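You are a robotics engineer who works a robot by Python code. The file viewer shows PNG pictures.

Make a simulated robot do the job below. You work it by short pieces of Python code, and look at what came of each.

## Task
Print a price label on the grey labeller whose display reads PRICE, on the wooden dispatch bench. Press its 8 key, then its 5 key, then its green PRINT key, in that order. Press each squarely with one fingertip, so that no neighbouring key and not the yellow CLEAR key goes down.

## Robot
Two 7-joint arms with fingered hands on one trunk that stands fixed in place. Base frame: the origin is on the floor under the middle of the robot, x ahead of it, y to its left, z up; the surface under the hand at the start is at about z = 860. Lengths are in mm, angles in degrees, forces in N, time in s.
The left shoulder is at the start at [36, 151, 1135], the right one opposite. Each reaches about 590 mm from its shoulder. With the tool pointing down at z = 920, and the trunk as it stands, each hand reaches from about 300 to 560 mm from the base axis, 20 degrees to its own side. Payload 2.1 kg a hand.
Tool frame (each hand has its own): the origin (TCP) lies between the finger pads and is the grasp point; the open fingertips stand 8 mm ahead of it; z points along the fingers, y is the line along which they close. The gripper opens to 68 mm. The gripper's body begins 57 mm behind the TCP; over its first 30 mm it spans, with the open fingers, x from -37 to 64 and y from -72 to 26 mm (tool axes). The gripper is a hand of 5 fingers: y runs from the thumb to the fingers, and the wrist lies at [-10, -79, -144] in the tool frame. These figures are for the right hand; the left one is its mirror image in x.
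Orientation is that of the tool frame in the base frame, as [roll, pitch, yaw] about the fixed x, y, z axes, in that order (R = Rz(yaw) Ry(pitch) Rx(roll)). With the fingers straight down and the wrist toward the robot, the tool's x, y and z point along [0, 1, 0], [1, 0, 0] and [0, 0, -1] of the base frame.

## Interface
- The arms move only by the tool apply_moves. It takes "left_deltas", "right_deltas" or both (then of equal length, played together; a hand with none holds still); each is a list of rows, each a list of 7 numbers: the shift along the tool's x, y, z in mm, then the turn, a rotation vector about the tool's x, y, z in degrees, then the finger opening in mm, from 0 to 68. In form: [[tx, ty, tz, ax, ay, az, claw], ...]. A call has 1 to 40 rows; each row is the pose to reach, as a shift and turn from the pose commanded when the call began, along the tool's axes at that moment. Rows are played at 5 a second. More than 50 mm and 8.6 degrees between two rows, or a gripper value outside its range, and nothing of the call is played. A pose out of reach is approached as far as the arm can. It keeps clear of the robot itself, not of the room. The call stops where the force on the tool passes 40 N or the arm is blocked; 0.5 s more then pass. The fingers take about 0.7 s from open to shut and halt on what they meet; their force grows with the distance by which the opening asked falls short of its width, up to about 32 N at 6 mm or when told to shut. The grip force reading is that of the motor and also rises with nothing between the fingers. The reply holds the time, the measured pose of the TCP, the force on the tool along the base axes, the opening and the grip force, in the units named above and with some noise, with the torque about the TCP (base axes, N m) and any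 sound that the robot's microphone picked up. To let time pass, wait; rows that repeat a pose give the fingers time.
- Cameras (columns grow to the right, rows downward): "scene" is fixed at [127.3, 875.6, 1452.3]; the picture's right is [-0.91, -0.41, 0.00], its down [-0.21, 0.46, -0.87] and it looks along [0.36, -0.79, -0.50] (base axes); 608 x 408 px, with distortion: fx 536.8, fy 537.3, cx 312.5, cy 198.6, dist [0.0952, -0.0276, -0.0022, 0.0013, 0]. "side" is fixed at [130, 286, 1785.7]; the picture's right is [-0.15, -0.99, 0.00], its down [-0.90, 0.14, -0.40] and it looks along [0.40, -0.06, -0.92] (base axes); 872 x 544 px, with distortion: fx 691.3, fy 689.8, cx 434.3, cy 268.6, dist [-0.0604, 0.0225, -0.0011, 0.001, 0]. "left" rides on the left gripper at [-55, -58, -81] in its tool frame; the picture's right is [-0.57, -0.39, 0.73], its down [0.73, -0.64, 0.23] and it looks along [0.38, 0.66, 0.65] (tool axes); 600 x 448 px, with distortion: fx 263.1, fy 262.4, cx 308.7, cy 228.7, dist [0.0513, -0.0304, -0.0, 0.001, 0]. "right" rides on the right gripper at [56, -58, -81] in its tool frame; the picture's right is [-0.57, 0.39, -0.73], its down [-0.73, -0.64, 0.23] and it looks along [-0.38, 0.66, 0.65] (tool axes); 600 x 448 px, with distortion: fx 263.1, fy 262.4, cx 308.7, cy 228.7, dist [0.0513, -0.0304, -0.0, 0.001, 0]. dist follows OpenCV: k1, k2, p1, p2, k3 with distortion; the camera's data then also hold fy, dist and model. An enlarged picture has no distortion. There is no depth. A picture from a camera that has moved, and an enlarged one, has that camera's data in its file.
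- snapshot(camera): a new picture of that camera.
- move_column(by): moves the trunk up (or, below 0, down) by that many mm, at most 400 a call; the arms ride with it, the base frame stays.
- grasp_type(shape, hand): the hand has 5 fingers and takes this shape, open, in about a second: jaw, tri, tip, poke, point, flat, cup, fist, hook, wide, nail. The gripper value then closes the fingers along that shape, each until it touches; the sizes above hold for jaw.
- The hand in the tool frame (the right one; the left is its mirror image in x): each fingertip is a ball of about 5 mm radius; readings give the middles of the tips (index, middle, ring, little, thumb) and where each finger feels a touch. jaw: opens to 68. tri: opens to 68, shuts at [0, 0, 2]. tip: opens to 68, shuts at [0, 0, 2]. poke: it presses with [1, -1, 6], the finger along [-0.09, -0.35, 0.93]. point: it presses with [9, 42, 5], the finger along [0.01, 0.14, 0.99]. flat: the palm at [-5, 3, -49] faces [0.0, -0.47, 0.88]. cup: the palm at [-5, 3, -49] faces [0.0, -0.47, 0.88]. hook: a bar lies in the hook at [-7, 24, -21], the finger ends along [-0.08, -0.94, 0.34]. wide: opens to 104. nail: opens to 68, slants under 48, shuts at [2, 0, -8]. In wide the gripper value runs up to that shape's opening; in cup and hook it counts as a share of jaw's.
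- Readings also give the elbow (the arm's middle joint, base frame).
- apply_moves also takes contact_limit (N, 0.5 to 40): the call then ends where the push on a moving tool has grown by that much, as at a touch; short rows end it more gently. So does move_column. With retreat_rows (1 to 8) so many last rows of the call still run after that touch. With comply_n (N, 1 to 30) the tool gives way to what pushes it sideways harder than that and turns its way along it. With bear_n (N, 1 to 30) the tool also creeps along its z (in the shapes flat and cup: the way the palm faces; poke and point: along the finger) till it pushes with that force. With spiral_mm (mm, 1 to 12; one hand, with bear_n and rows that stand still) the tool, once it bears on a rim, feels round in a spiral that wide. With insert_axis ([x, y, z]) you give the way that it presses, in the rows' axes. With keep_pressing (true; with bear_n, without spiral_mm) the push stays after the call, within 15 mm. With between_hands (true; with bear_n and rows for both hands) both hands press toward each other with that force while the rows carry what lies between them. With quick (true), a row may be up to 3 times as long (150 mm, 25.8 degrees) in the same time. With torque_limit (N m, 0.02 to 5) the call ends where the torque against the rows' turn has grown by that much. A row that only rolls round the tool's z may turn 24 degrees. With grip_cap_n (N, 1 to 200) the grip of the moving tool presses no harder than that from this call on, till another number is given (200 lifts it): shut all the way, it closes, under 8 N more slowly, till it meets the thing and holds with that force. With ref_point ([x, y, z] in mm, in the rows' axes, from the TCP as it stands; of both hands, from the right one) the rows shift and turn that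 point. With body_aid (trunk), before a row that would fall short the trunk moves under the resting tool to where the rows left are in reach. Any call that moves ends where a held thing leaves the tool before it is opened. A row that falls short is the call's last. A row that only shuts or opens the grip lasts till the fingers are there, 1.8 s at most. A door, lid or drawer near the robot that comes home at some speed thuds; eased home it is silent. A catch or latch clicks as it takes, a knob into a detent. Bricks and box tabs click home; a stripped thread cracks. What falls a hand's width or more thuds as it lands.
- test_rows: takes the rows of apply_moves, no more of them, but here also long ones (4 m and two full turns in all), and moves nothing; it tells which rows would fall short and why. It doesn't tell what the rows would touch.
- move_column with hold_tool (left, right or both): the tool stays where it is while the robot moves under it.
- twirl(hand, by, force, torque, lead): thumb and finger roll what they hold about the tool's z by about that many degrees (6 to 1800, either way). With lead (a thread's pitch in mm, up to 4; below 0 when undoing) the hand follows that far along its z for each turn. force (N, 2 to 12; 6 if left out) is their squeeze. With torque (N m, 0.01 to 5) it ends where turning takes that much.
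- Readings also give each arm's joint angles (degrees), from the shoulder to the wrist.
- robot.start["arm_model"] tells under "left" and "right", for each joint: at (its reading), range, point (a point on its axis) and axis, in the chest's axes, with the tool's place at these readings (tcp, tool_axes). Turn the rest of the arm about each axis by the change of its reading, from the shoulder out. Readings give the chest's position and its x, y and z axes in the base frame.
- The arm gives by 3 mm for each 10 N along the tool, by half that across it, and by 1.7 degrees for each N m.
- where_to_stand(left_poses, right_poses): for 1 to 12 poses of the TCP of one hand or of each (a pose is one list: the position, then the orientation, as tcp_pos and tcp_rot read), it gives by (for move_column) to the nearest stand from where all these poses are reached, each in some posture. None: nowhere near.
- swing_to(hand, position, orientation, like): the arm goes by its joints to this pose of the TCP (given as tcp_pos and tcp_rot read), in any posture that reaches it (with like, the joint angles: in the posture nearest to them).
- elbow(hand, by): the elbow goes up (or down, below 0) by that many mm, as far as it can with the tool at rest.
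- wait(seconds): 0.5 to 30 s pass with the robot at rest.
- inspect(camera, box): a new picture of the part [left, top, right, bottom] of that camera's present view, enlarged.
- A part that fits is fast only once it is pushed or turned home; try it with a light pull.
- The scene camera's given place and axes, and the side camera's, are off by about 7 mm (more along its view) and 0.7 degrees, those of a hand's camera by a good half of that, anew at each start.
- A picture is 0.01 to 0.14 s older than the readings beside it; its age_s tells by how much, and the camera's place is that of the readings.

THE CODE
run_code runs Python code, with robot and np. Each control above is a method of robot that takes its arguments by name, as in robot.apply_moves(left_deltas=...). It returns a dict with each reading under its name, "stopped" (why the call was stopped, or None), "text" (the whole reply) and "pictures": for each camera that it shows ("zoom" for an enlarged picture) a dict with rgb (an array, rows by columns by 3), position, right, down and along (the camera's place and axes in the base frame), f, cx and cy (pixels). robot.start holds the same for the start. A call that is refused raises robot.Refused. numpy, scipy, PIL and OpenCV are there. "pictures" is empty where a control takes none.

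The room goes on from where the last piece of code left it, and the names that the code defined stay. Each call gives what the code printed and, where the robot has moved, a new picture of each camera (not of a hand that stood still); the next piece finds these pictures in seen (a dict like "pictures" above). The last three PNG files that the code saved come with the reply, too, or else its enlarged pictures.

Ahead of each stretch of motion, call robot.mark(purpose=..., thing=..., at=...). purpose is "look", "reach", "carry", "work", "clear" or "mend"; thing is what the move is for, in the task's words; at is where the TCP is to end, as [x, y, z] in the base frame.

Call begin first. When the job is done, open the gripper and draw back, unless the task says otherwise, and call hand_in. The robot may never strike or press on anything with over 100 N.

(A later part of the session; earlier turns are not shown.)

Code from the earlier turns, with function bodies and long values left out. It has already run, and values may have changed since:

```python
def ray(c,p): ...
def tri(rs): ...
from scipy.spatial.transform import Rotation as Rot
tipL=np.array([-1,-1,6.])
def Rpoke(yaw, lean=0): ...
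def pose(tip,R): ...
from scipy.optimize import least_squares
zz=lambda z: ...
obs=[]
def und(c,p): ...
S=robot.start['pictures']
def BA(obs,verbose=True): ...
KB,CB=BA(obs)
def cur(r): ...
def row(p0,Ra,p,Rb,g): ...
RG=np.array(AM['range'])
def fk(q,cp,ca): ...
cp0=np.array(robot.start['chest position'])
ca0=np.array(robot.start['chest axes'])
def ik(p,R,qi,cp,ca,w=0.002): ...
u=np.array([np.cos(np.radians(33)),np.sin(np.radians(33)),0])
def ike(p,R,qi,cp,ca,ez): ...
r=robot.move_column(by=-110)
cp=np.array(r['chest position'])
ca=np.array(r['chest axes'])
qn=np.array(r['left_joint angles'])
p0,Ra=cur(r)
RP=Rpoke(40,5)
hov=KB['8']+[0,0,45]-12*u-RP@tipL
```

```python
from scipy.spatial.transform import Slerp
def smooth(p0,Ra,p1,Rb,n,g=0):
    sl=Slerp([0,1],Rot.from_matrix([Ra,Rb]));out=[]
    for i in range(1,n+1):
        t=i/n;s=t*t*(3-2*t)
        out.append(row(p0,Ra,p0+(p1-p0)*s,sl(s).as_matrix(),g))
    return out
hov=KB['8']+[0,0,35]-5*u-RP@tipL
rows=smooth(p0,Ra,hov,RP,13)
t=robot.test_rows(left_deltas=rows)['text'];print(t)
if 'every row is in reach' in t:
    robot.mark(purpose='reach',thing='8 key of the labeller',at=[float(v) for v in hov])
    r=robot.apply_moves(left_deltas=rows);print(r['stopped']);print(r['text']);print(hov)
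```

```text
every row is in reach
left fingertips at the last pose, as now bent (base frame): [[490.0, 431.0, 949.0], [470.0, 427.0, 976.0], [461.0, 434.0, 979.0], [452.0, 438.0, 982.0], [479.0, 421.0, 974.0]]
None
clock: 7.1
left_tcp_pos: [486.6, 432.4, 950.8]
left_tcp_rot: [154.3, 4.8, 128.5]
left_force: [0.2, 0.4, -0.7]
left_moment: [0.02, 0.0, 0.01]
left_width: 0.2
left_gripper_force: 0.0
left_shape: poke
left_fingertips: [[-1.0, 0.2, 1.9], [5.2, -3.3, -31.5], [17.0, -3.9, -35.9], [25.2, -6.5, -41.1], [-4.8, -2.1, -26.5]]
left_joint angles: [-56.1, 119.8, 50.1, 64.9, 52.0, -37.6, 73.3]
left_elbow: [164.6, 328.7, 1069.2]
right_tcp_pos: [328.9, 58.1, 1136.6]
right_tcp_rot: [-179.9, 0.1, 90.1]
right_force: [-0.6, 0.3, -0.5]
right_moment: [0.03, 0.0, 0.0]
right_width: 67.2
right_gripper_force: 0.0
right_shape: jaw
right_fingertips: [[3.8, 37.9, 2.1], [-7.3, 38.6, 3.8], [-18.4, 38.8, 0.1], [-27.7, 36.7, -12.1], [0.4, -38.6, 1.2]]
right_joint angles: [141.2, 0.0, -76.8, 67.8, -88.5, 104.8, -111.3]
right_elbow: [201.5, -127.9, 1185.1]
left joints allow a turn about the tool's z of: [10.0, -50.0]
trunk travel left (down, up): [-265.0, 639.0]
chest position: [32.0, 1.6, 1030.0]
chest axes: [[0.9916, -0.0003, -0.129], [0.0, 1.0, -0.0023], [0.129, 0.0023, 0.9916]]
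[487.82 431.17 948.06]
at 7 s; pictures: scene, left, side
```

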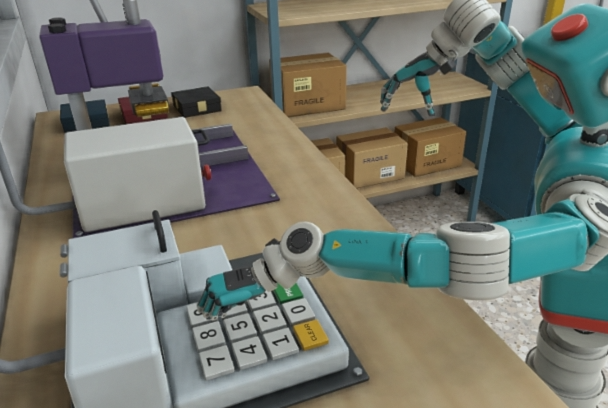

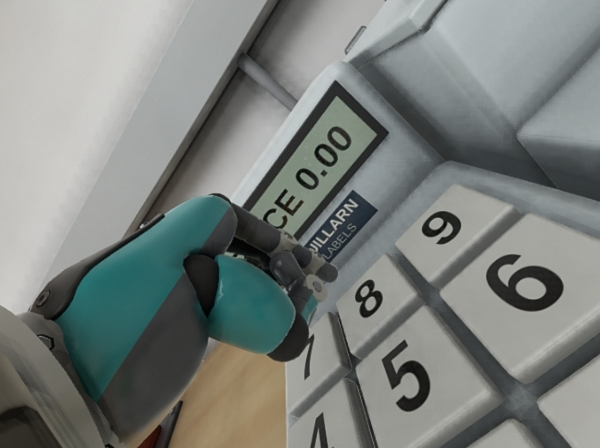

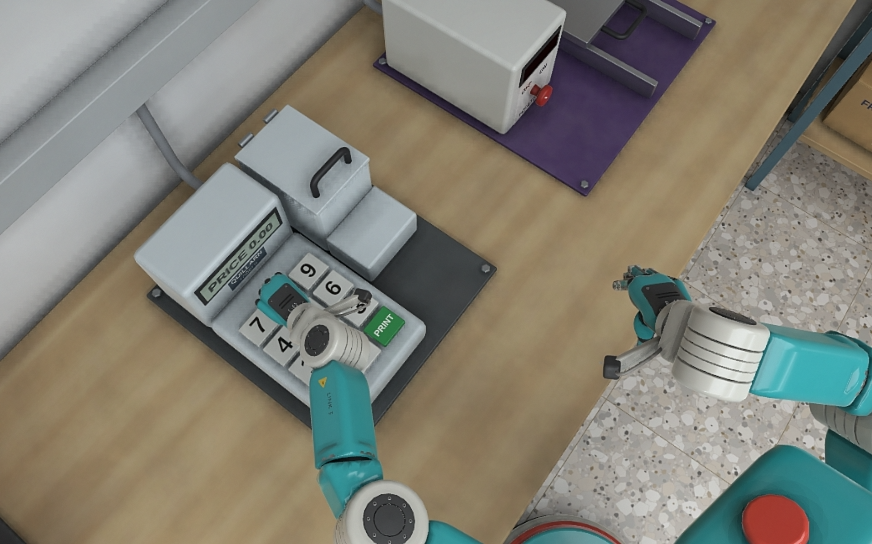

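```python
z7=robot.inspect(camera='left',box=[270,170,600,448]);print({a:(b if a!='rgb' else b.shape) for a,b in zz(z7).items()})
c=zz(z7)
def proj(c,X):
    d=X-c['position'];return np.array([c['f']*(d@c['right'])/(d@c['along'])+c['cx'],c['f']*(d@c['down'])/(d@c['along'])+c['cy']])
from PIL import Image,ImageDraw
im=Image.fromarray(np.array(c['rgb']).astype('uint8')).resize((1200,2*c['rgb'].shape[0]),Image.LANCZOS);d=ImageDraw.Draw(im)
p1,R1=cur(r)
for k,X in list((k,KB[k]) for k in '789456')+[('tip',p1+R1@np.array(r['left_fingertips'][0]))]:
    x,y=proj(c,X)*2+.5;print(k,proj(c,X));d.ellipse([x-4,y-4,x+4,y+4],fill='red')
im.save('ov.png')
```

```text
{'position': array([ 449.6,  335.7, 1002.7]), 'right': array([ 0.37, -0.51, -0.77]), 'down': array([-0.8 ,  0.24, -0.54]), 'along': array([ 0.47,  0.82, -0.32]), 'f': 416.9, 'cx': 96.5, 'cy': 92.9, 'age_s': 0.032, 'rgb': (447, 600, 3)}
7 [117.42 315.  ]
8 [222.22 218.07]
9 [341.93 102.53]
4 [145.47 469.44]
5 [296.5  352.77]
6 [491.   198.37]
tip [118.43 171.08]
at 7 s; pictures: ov.png
```

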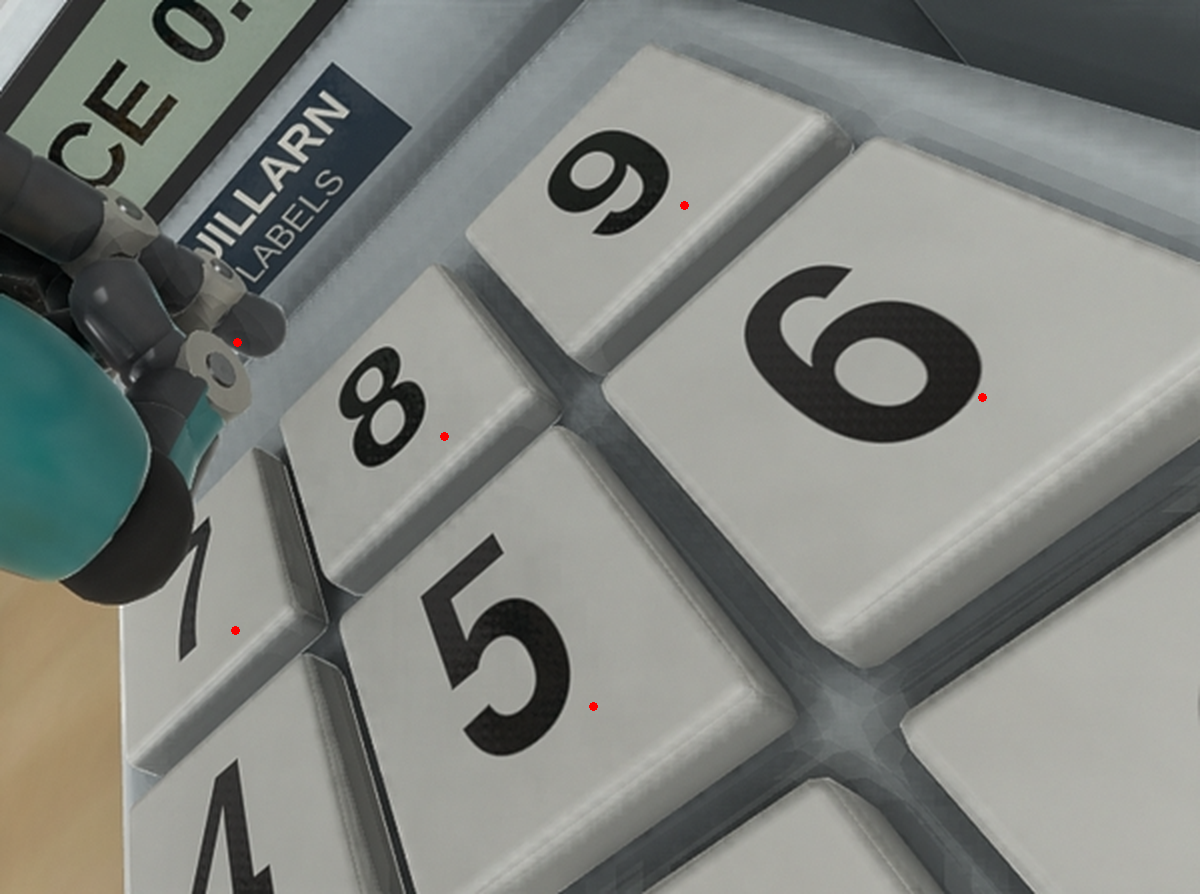

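```python
obs2=list(obs)
for k,v in {'8':(196,201.5),'9':(307.3,91.5),'5':(252,324),'6':(431.5,173.5)}.items(): obs2.append(('left',zz(z7),k,v))
cL2=dict(S['left']);cL2['position']=S['left']['position']+np.array([-0.8,-0.2,-110.3])
for k,v in {'9':(283,177),'8':(279,204),'6':(299,171),'5':(295,200),'3':(318,164),'2':(315,196),'P':(342,156),'0':(339,191),'C':(334,227),'bNR':(401,55),'bNL':(386,270)}.items(): obs2.append(('left',cL2,k,und(cL2,v)))
tipw=p1+R1@np.array(r['left_fingertips'][0])
def BA2(obs):
    cams=['side','scene','left','right'];names=sorted({o[2] for o in obs})
    X0=np.array([KB[n] for n in names])
    sig={'side':(5,.45),'scene':(5,.45),'left':(2.5,.3),'right':(2.5,.3)}
    def pr(C,cam,c,X,v,s):
        d=C[cams.index(cam)];A=np.array([c['right'],c['down'],c['along']])
        q=Rot.from_rotvec(np.radians(d[3:])).apply(A@(X-c['position'])-d[:3])
        return [(c['f']*q[0]/q[2]+c['cx']-v[0])/s,(c['f']*q[1]/q[2]+c['cy']-v[1])/s]
    def res(x):
        C=x[:24].reshape(4,6);X=x[24:].reshape(-1,3);rr=[]
        for cam,c,k,v in obs: rr+=pr(C,cam,c,X[names.index(k)],v,1.5)
        rr+=pr(C,'left',zz(z7),tipw,(127.3,162),4)
        for i,cam in enumerate(cams): rr+=list(C[i,:3]/sig[cam][0])+list(C[i,3:]/sig[cam][1])
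        return np.array(rr)
    s=least_squares(res,np.r_[np.zeros(24),X0.ravel()],loss='soft_l1',f_scale=2)
    sd=np.sqrt(np.diag(np.linalg.inv(s.jac.T@s.jac)))[24:].reshape(-1,3);X=s.x[24:].reshape(-1,3)
    print(s.x[:24].reshape(4,6),np.sqrt(np.mean(s.fun**2)))
    for n,a,b in zip(names,X,sd): print(n,a,b)
    return dict(zip(names,X))
K2=BA2(obs2);print(tipw)
```

```text
[[ 0.36  1.25  2.53  0.13  0.15  0.42]
 [-3.1  -0.55 -2.21  0.24  0.13 -0.76]
 [-1.39  1.68 -6.48  0.08  0.34  0.06]
 [ 0.37 -4.24 -2.8  -0.31  0.13 -0.31]] 0.4822617736864185
0 [398.31 343.59 916.09] [1.48 1.87 2.26]
1 [393.87 410.26 916.95] [1.38 1.89 2.15]
2 [429.35 374.8  916.32] [1.48 1.91 2.2 ]
3 [465.27 339.61 915.58] [1.5  1.93 2.17]
4 [425.21 441.04 916.32] [1.39 1.94 2.11]
5 [460.04 405.84 916.85] [1.23 1.95 1.88]
6 [496.38 370.97 915.79] [1.5  1.96 2.13]
7 [455.63 472.36 916.95] [1.4  2.01 2.09]
8 [491.76 436.86 916.13] [1.28 2.05 1.83]
9 [526.45 402.15 916.6 ] [1.51 2.05 1.95]
C [362.8  378.78 916.5 ] [1.41 1.83 2.22]
P [433.84 308.42 915.37] [1.49 1.89 2.23]
bFL [546.96 628.94 866.42] [3.16 3.64 4.44]
bNL [294.13 376.4  870.54] [1.57 1.91 2.73]
bNR [515.83 155.52 869.23] [2.42 2.09 3.36]
bP [635.19 -19.49 866.06] [4.06 3.41 5.1 ]
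hL [602.02 375.78 988.11] [2.35 2.39 2.77]
hR [650.27 328.45 985.42] [3.41 2.5  3.68]
lidFL [573.87 376.38 984.82] [2.19 2.34 2.7 ]
lidFR [649.19 299.74 985.47] [2.43 2.2  2.49]
[488.09 432.14 949.26]
at 7 s; pictures: none, as the robot has not moved
```

```python
KEY={'8':np.array([492,436.3,916.]),'5':np.array([460.5,405.2,916.]),'P':np.array([434,307.8,916.])}
ball=np.array([-1,0.2,1.9])
def tcp_at(k,h): return KEY[k]+[0,0,5+h]-RP@ball
def brief(r):
    p,R=cur(r);print('stopped:',r['stopped'],'| ball',p+R@np.array(r['left_fingertips'][0]),'F',r['left_force'],'elbow',r['left_elbow'],'q',r['left_joint angles'])
cmd=hov.copy()
a=tcp_at('8',9)
def press_rows(depth=19.5,step=1.5):
    dn=RP.T@np.array([0,0,-1.])
    rows=[[float(v) for v in dn*s]+[0,0,0,0] for s in np.arange(step,depth+.01,step)]
    rows+=[[float(v) for v in dn*s]+[0,0,0,0] for s in (depth-10,depth-22,depth-28)]
    return rows
rows=smooth(cmd,RP,a,RP,4)
print(robot.test_rows(left_deltas=rows+[row(cmd,RP,tcp_at('8',-11),RP,0)])['text'])
robot.mark(purpose='reach',thing='8 key',at=[float(v) for v in a])
r=robot.apply_moves(left_deltas=rows);brief(r);print(a,r['left_tcp_pos'])
pm,Rm=cur(r)
if r['stopped'] is None and np.linalg.norm((pm-a)[:2])<3.5:
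    dn=RP.T@np.array([0,0,-1.]);depth=19.5
    rows=[[float(v) for v in dn*s]+[0,0,0,0] for s in np.arange(1.5,depth+.01,1.5)]+[[float(v) for v in dn*s]+[0,0,0,0] for s in (0,-8)]
    robot.mark(purpose='work',thing='8 key',at=[float(v) for v in tcp_at('8',-4)])
    r=robot.apply_moves(left_deltas=rows,contact_limit=7,retreat_rows=2);brief(r);print(r['text'])
```

```text
every row is in reach
left fingertips at the last pose, as now bent (base frame): [[492.0, 436.0, 912.0], [473.0, 432.0, 940.0], [463.0, 439.0, 943.0], [455.0, 443.0, 946.0], [481.0, 426.0, 937.0]]
stopped: None | ball [493.39 435.54 931.56] F [0.3, 0.1, -0.4] elbow [177.4, 326.3, 1072.0] q [-56.4, 122.9, 41.9, 61.6, 53.0, -31.7, 79.0]
[490.51 436.57 931.53] [491.9, 435.8, 933.1]
stopped: None | ball [493.27 434.41 943.74] F [0.0, -0.7, -0.3] elbow [173.8, 320.5, 1081.5] q [-52.7, 123.9, 38.2, 61.5, 56.9, -31.4, 76.8]
clock: 12.2
left_tcp_pos: [491.3, 436.8, 945.9]
left_tcp_rot: [154.3, 4.8, 128.5]
left_force: [0.0, -0.7, -0.3]
left_moment: [-0.01, -0.02, -0.02]
left_width: 0.2
left_gripper_force: 0.0
left_shape: poke
left_fingertips: [[-2.9, -1.0, 2.2], [5.2, -3.3, -31.5], [17.0, -3.9, -35.9], [25.2, -6.5, -41.1], [-4.8, -2.1, -26.5]]
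left_joint angles: [-52.7, 123.9, 38.2, 61.5, 56.9, -31.4, 76.8]
left_elbow: [173.8, 320.5, 1081.5]
right_tcp_pos: [329.1, 58.0, 1136.6]
right_tcp_rot: [-179.9, 0.1, 90.1]
right_force: [-0.4, -0.2, 0.0]
right_moment: [0.03, 0.03, 0.0]
right_width: 67.2
right_gripper_force: 0.0
right_shape: jaw
right_fingertips: [[3.8, 37.9, 2.1], [-7.3, 38.6, 3.8], [-18.4, 38.8, 0.1], [-27.7, 36.7, -12.1], [0.4, -38.6, 1.2]]
right_joint angles: [140.8, 0.3, -76.9, 68.5, -88.5, 104.6, -110.8]
right_elbow: [199.3, -126.2, 1180.8]
left joints allow a turn about the tool's z of: [10.0, -50.0]
a touch in row 13; it went on from row 14
trunk travel left (down, up): [-271.0, 632.0]
chest position: [32.8, 1.2, 1031.6]
chest axes: [[0.9918, -0.0003, -0.128], [0.0, 1.0, -0.0022], [0.128, 0.0022, 0.9918]]
heard: click
at 12 s; pictures: scene, left, side
```

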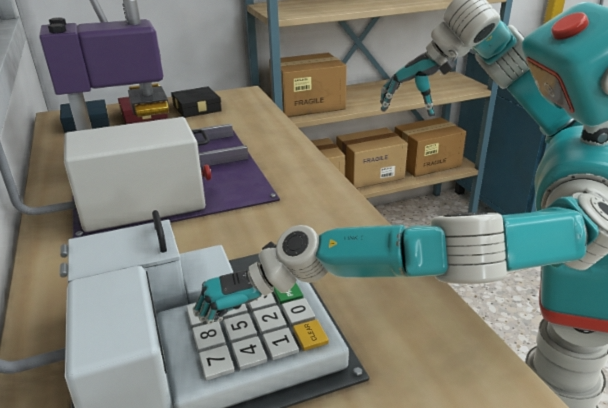

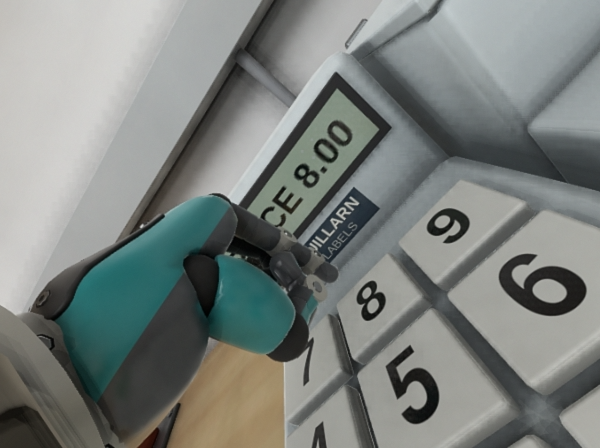

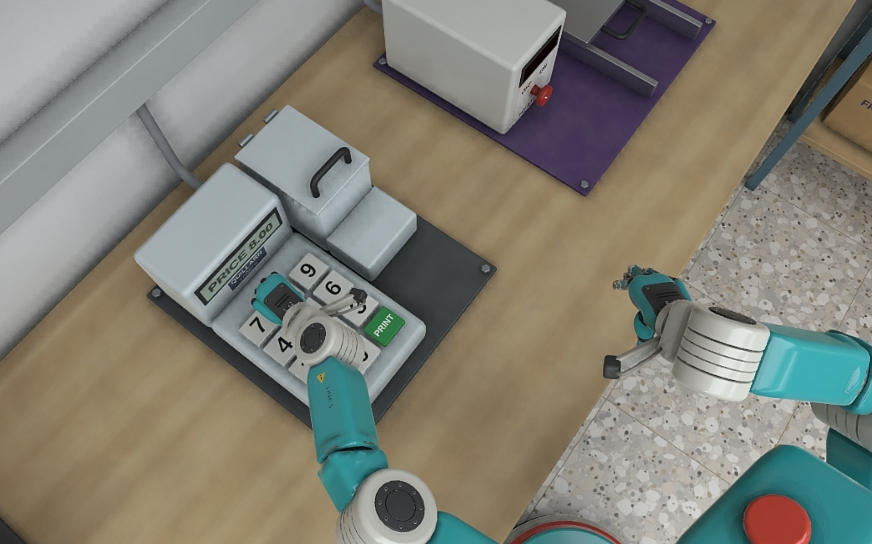

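```python
def go_press(k,name,n):
    global r
    p,R=cur(r);a=tcp_at(k,8)
    rows=[]
    for i in range(1,n+1):
        t=i/n;s=t*t*(3-2*t);sz=t**3*(4-3*t)
        q=p+(a-p)*s;q[2]=p[2]+(a[2]-p[2])*sz
        rows.append(row(p,RP,q,RP,0))
    t=robot.test_rows(left_deltas=rows+[row(p,RP,tcp_at(k,-12),RP,0)])['text'];print(t)
    if 'every row is in reach' not in t: return
    robot.mark(purpose='reach',thing=name,at=[float(v) for v in a])
    r=robot.apply_moves(left_deltas=rows);brief(r);print(a,r['left_tcp_pos'])
    pm,Rm=cur(r)
    if r['stopped'] is None and np.linalg.norm((pm-a)[:2])<4.5 and r['left_elbow'][2]>960:
        dn=RP.T@np.array([0,0,-1.])
        rows=[[float(v) for v in dn*s]+[0,0,0,0] for s in list(np.arange(1.5,19.51,1.5))+[0,-8]]
        robot.mark(purpose='work',thing=name,at=[float(v) for v in tcp_at(k,-4)])
        r=robot.apply_moves(left_deltas=rows,contact_limit=7,retreat_rows=2);brief(r);print(r['text'])
go_press('5','5 key',5)
```

```text
every row is in reach
left fingertips at the last pose, as now bent (base frame): [[460.0, 404.0, 911.0], [440.0, 401.0, 938.0], [431.0, 408.0, 941.0], [423.0, 412.0, 944.0], [449.0, 395.0, 936.0]]
stopped: None | ball [458.2  403.26 928.68] F [0.2, -0.8, 0.0] elbow [139.3, 345.1, 1076.6] q [-45.3, 113.5, 37.3, 85.8, 38.4, -44.4, 90.8]
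[459.01 405.47 930.53] [457.1, 405.2, 931.0]
stopped: None | ball [459.09 403.41 945.87] F [-0.4, -0.2, 0.6] elbow [135.6, 347.2, 1080.1] q [-41.9, 113.6, 37.1, 86.1, 41.7, -45.8, 87.1]
clock: 17.6
left_tcp_pos: [457.3, 403.4, 947.1]
left_tcp_rot: [154.3, 4.8, 128.5]
left_force: [-0.4, -0.2, 0.6]
left_moment: [0.04, -0.02, -0.02]
left_width: 0.2
left_gripper_force: 0.0
left_shape: poke
left_fingertips: [[-1.0, 0.7, 1.8], [5.2, -3.3, -31.5], [17.0, -3.9, -35.9], [25.2, -6.5, -41.1], [-4.8, -2.1, -26.5]]
left_joint angles: [-41.9, 113.6, 37.1, 86.1, 41.7, -45.8, 87.1]
left_elbow: [135.6, 347.2, 1080.1]
right_tcp_pos: [329.1, 58.0, 1136.6]
right_tcp_rot: [-179.8, 0.1, 90.1]
right_force: [0.1, -0.4, -0.7]
right_moment: [-0.03, -0.01, -0.02]
right_width: 67.2
right_gripper_force: 0.1
right_shape: jaw
right_fingertips: [[3.8, 37.9, 2.1], [-7.3, 38.6, 3.8], [-18.4, 38.8, 0.1], [-27.7, 36.7, -12.1], [0.4, -38.6, 1.2]]
right_joint angles: [140.8, 0.3, -76.9, 68.4, -88.5, 104.6, -110.9]
right_elbow: [203.4, -129.0, 1184.8]
left joints allow a turn about the tool's z of: [30.0, -80.0]
a touch in row 11; it went on from row 14
trunk travel left (down, up): [-271.0, 632.0]
chest position: [32.6, 1.3, 1031.7]
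chest axes: [[0.9918, -0.0003, -0.1277], [0.0, 1.0, -0.0023], [0.1277, 0.0023, 0.9918]]
heard: click
at 18 s; pictures: scene, left, side
```

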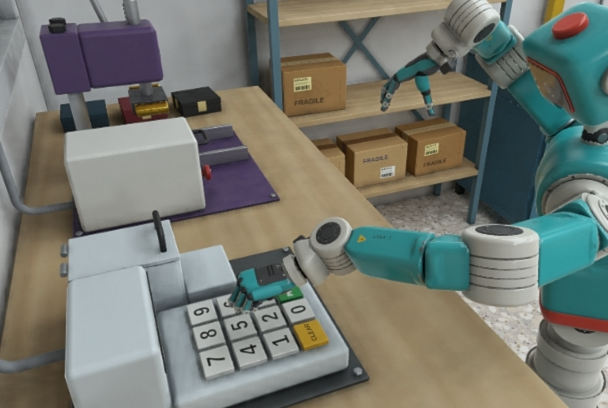

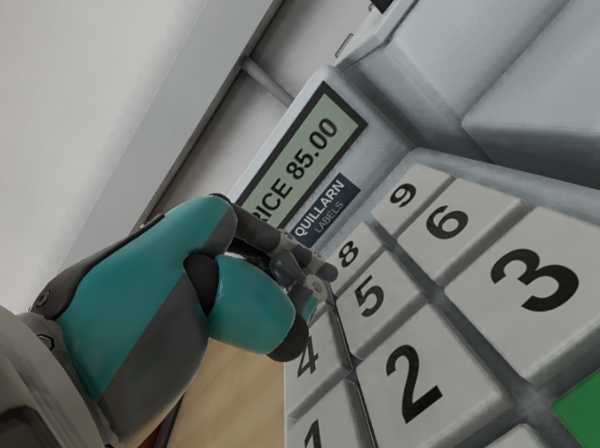

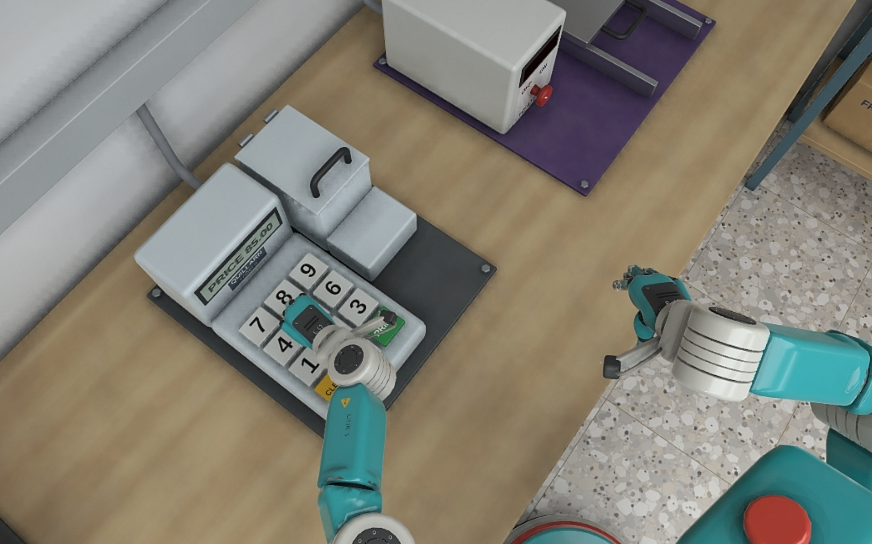

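```python
go_press('P','green PRINT key',7)
```

```text
every row is in reach
left fingertips at the last pose, as now bent (base frame): [[435.0, 309.0, 910.0], [416.0, 306.0, 937.0], [406.0, 312.0, 940.0], [398.0, 316.0, 943.0], [424.0, 299.0, 935.0]]
stopped: None | ball [434.07 309.99 929.24] F [-0.4, -0.5, -0.8] elbow [146.6, 337.5, 1088.8] q [-42.5, 117.1, 38.4, 111.6, 33.4, -68.3, 106.8]
[432.51 308.07 930.53] [432.7, 309.8, 930.5]
stopped: None | ball [434.09 309.   944.68] F [1.0, 0.7, 0.8] elbow [141.7, 336.5, 1094.5] q [-39.4, 117.0, 38.9, 111.4, 36.6, -68.7, 103.6]
clock: 23.5
left_tcp_pos: [432.0, 309.6, 946.7]
left_tcp_rot: [154.3, 4.8, 128.5]
left_force: [1.0, 0.7, 0.8]
left_moment: [0.01, -0.01, 0.03]
left_width: 0.2
left_gripper_force: 0.1
left_shape: poke
left_fingertips: [[-1.6, 0.2, 2.5], [5.2, -3.3, -31.5], [17.0, -3.9, -35.9], [25.2, -6.5, -41.1], [-4.8, -2.1, -26.5]]
left_joint angles: [-39.4, 117.0, 38.9, 111.4, 36.6, -68.7, 103.6]
left_elbow: [141.7, 336.5, 1094.5]
right_tcp_pos: [329.0, 57.9, 1136.5]
right_tcp_rot: [-179.8, 0.1, 90.1]
right_force: [-0.2, 0.6, 0.3]
right_moment: [0.01, 0.0, 0.0]
right_width: 67.2
right_gripper_force: 0.2
right_shape: jaw
right_fingertips: [[3.8, 37.9, 2.1], [-7.3, 38.6, 3.8], [-18.4, 38.8, 0.1], [-27.7, 36.7, -12.1], [0.4, -38.6, 1.2]]
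right_joint angles: [140.8, 0.2, -76.9, 68.3, -88.5, 104.6, -110.9]
right_elbow: [201.3, -126.6, 1183.2]
left joints allow a turn about the tool's z of: [50.0, -110.0]
a touch in row 11; it went on from row 14
trunk travel left (down, up): [-271.0, 632.0]
chest position: [32.5, 0.9, 1031.7]
chest axes: [[0.9918, -0.0003, -0.1277], [0.0, 1.0, -0.0019], [0.1277, 0.0019, 0.9918]]
heard: click
at 24 s; pictures: scene, left, side
```

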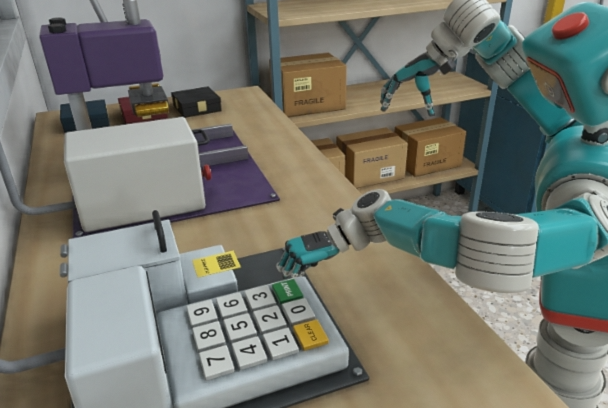

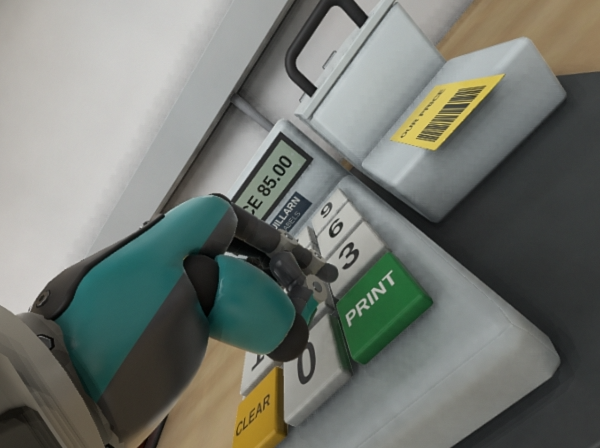

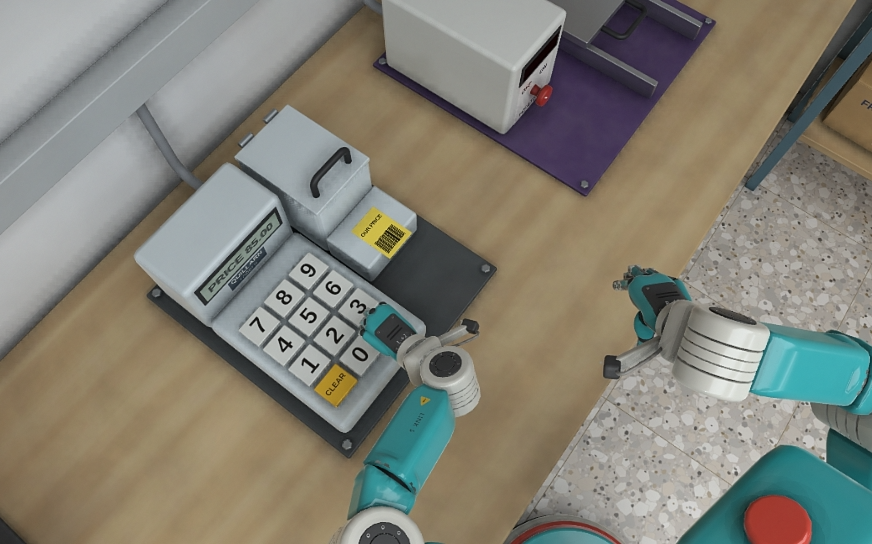

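```python
p,R=cur(r);end=np.array([370,320,1060.]);Re=Rpoke(30,0)
sl=Slerp([0,1],Rot.from_matrix([RP,Re]));rows=[];n=7
for i in range(1,n+1):
    t=i/n;s=t*t*(3-2*t);q=p+(end-p)*s**1.5;q[2]=p[2]+(end[2]-p[2])*s
    rows.append(row(p,RP,q,sl(s).as_matrix(),0 if i<3 else 68))
t=robot.test_rows(left_deltas=rows)['text'];print(t)
if 'every row is in reach' in t:
    robot.mark(purpose='clear',thing='labeller',at=[float(v) for v in end])
    r=robot.apply_moves(left_deltas=rows);print(r['text'])
    z=robot.inspect(camera='side',box=[130,130,490,440])
```

```text
every row is in reach
left fingertips at the last pose, as now bent (base frame): [[373.0, 317.0, 1059.0], [355.0, 319.0, 1088.0], [347.0, 328.0, 1091.0], [340.0, 334.0, 1095.0], [362.0, 312.0, 1085.0]]
clock: 25.4
left_tcp_pos: [371.8, 320.0, 1061.1]
left_tcp_rot: [159.3, 4.9, 118.7]
left_force: [1.0, 0.1, -0.4]
left_moment: [0.03, 0.0, 0.0]
left_width: 0.2
left_gripper_force: 0.0
left_shape: poke
left_fingertips: [[-1.6, -0.8, 1.2], [5.2, -3.3, -31.5], [17.0, -3.9, -35.9], [25.2, -6.5, -41.1], [-4.8, -2.1, -26.5]]
left_joint angles: [-8.4, 102.8, 44.6, 113.5, 65.2, -77.7, 62.2]
left_elbow: [82.0, 358.0, 1088.0]
right_tcp_pos: [329.0, 58.0, 1136.5]
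right_tcp_rot: [-179.8, 0.1, 90.1]
right_force: [-0.1, 0.5, -0.2]
right_moment: [0.04, -0.02, 0.02]
right_width: 67.2
right_gripper_force: 0.1
right_shape: jaw
right_fingertips: [[3.8, 37.9, 2.1], [-7.3, 38.6, 3.8], [-18.4, 38.8, 0.1], [-27.7, 36.7, -12.1], [0.4, -38.6, 1.2]]
right_joint angles: [140.7, 0.2, -77.0, 68.3, -88.6, 104.5, -111.0]
right_elbow: [200.4, -124.0, 1181.4]
left joints allow a turn about the tool's z of: [140.0, -120.0]
trunk travel left (down, up): [-271.0, 632.0]
chest position: [32.8, 2.0, 1030.7]
chest axes: [[0.9919, -0.0003, -0.1272], [0.0, 1.0, -0.0022], [0.1272, 0.0021, 0.9919]]
at 25 s; pictures: scene, left, side, 093_zoom.png
```

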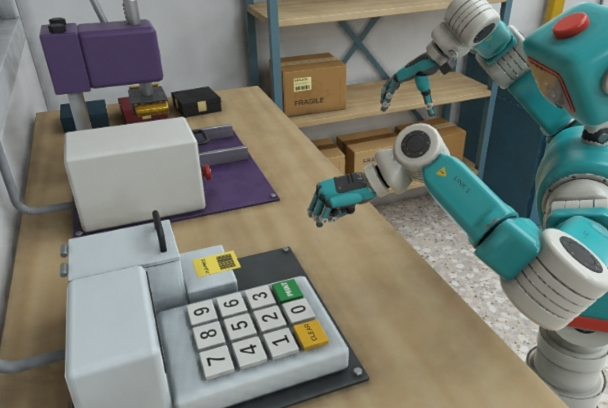

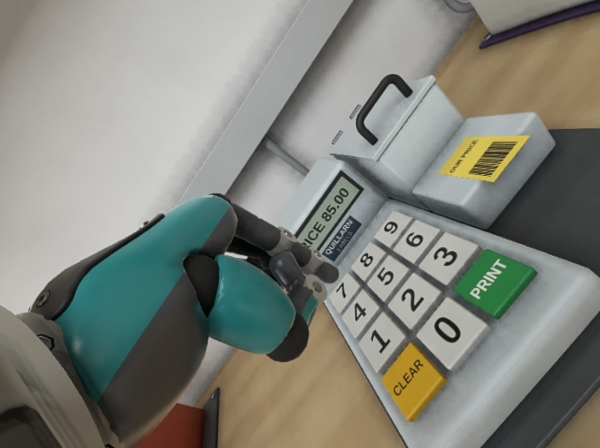

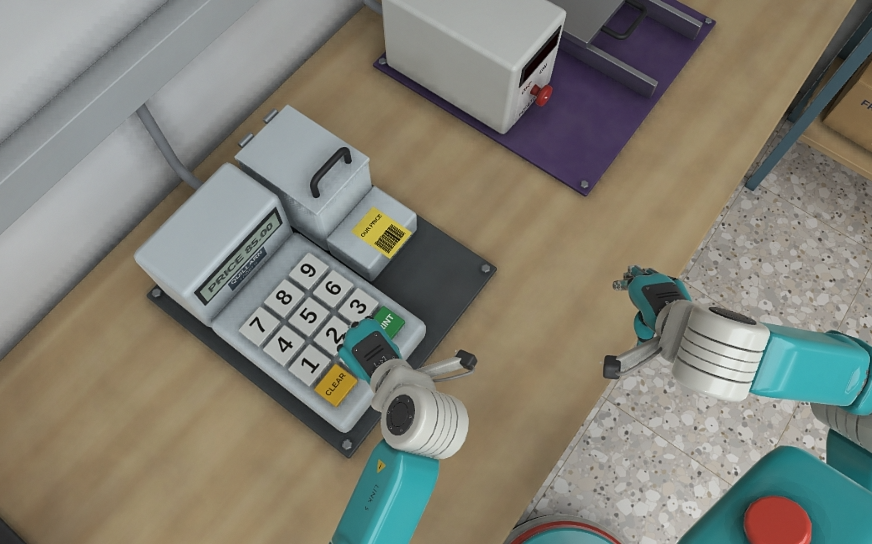

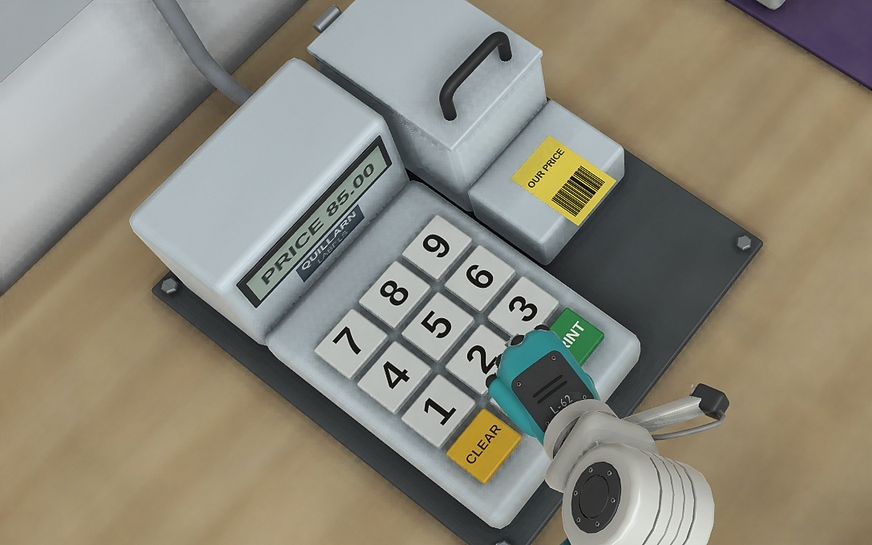

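```python
robot.mark(purpose='clear',thing='labeller',at=[float(v) for v in r['left_tcp_pos']])
r=robot.grasp_type(shape='jaw',hand='left');print(r['left_width'],r['left_tcp_pos'],r['left_force'],r['stopped'])
```

```text
64.1 [372.0, 320.0, 1060.8] [0.0, 0.4, 0.3] None
at 26 s; pictures: scene, left, side
```

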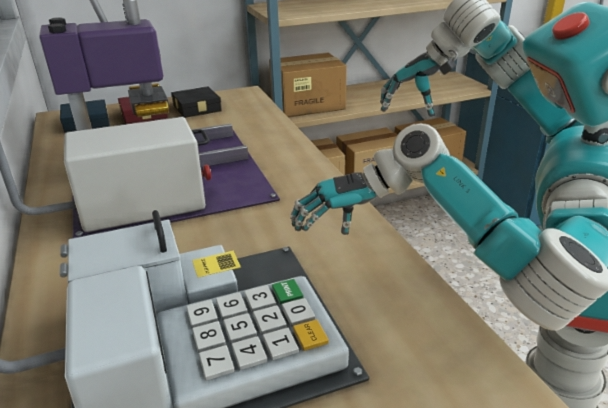

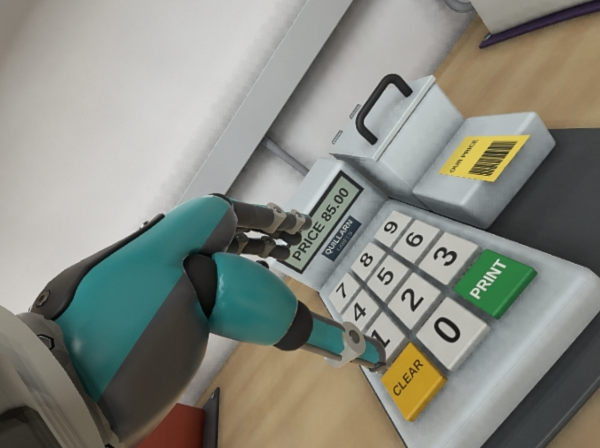

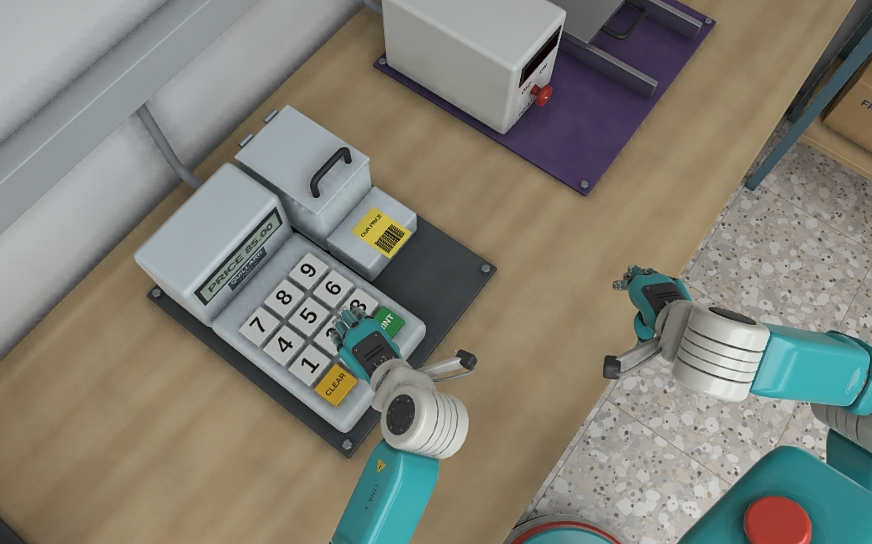

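Request:
hand_in()

```text
Handed in.
```

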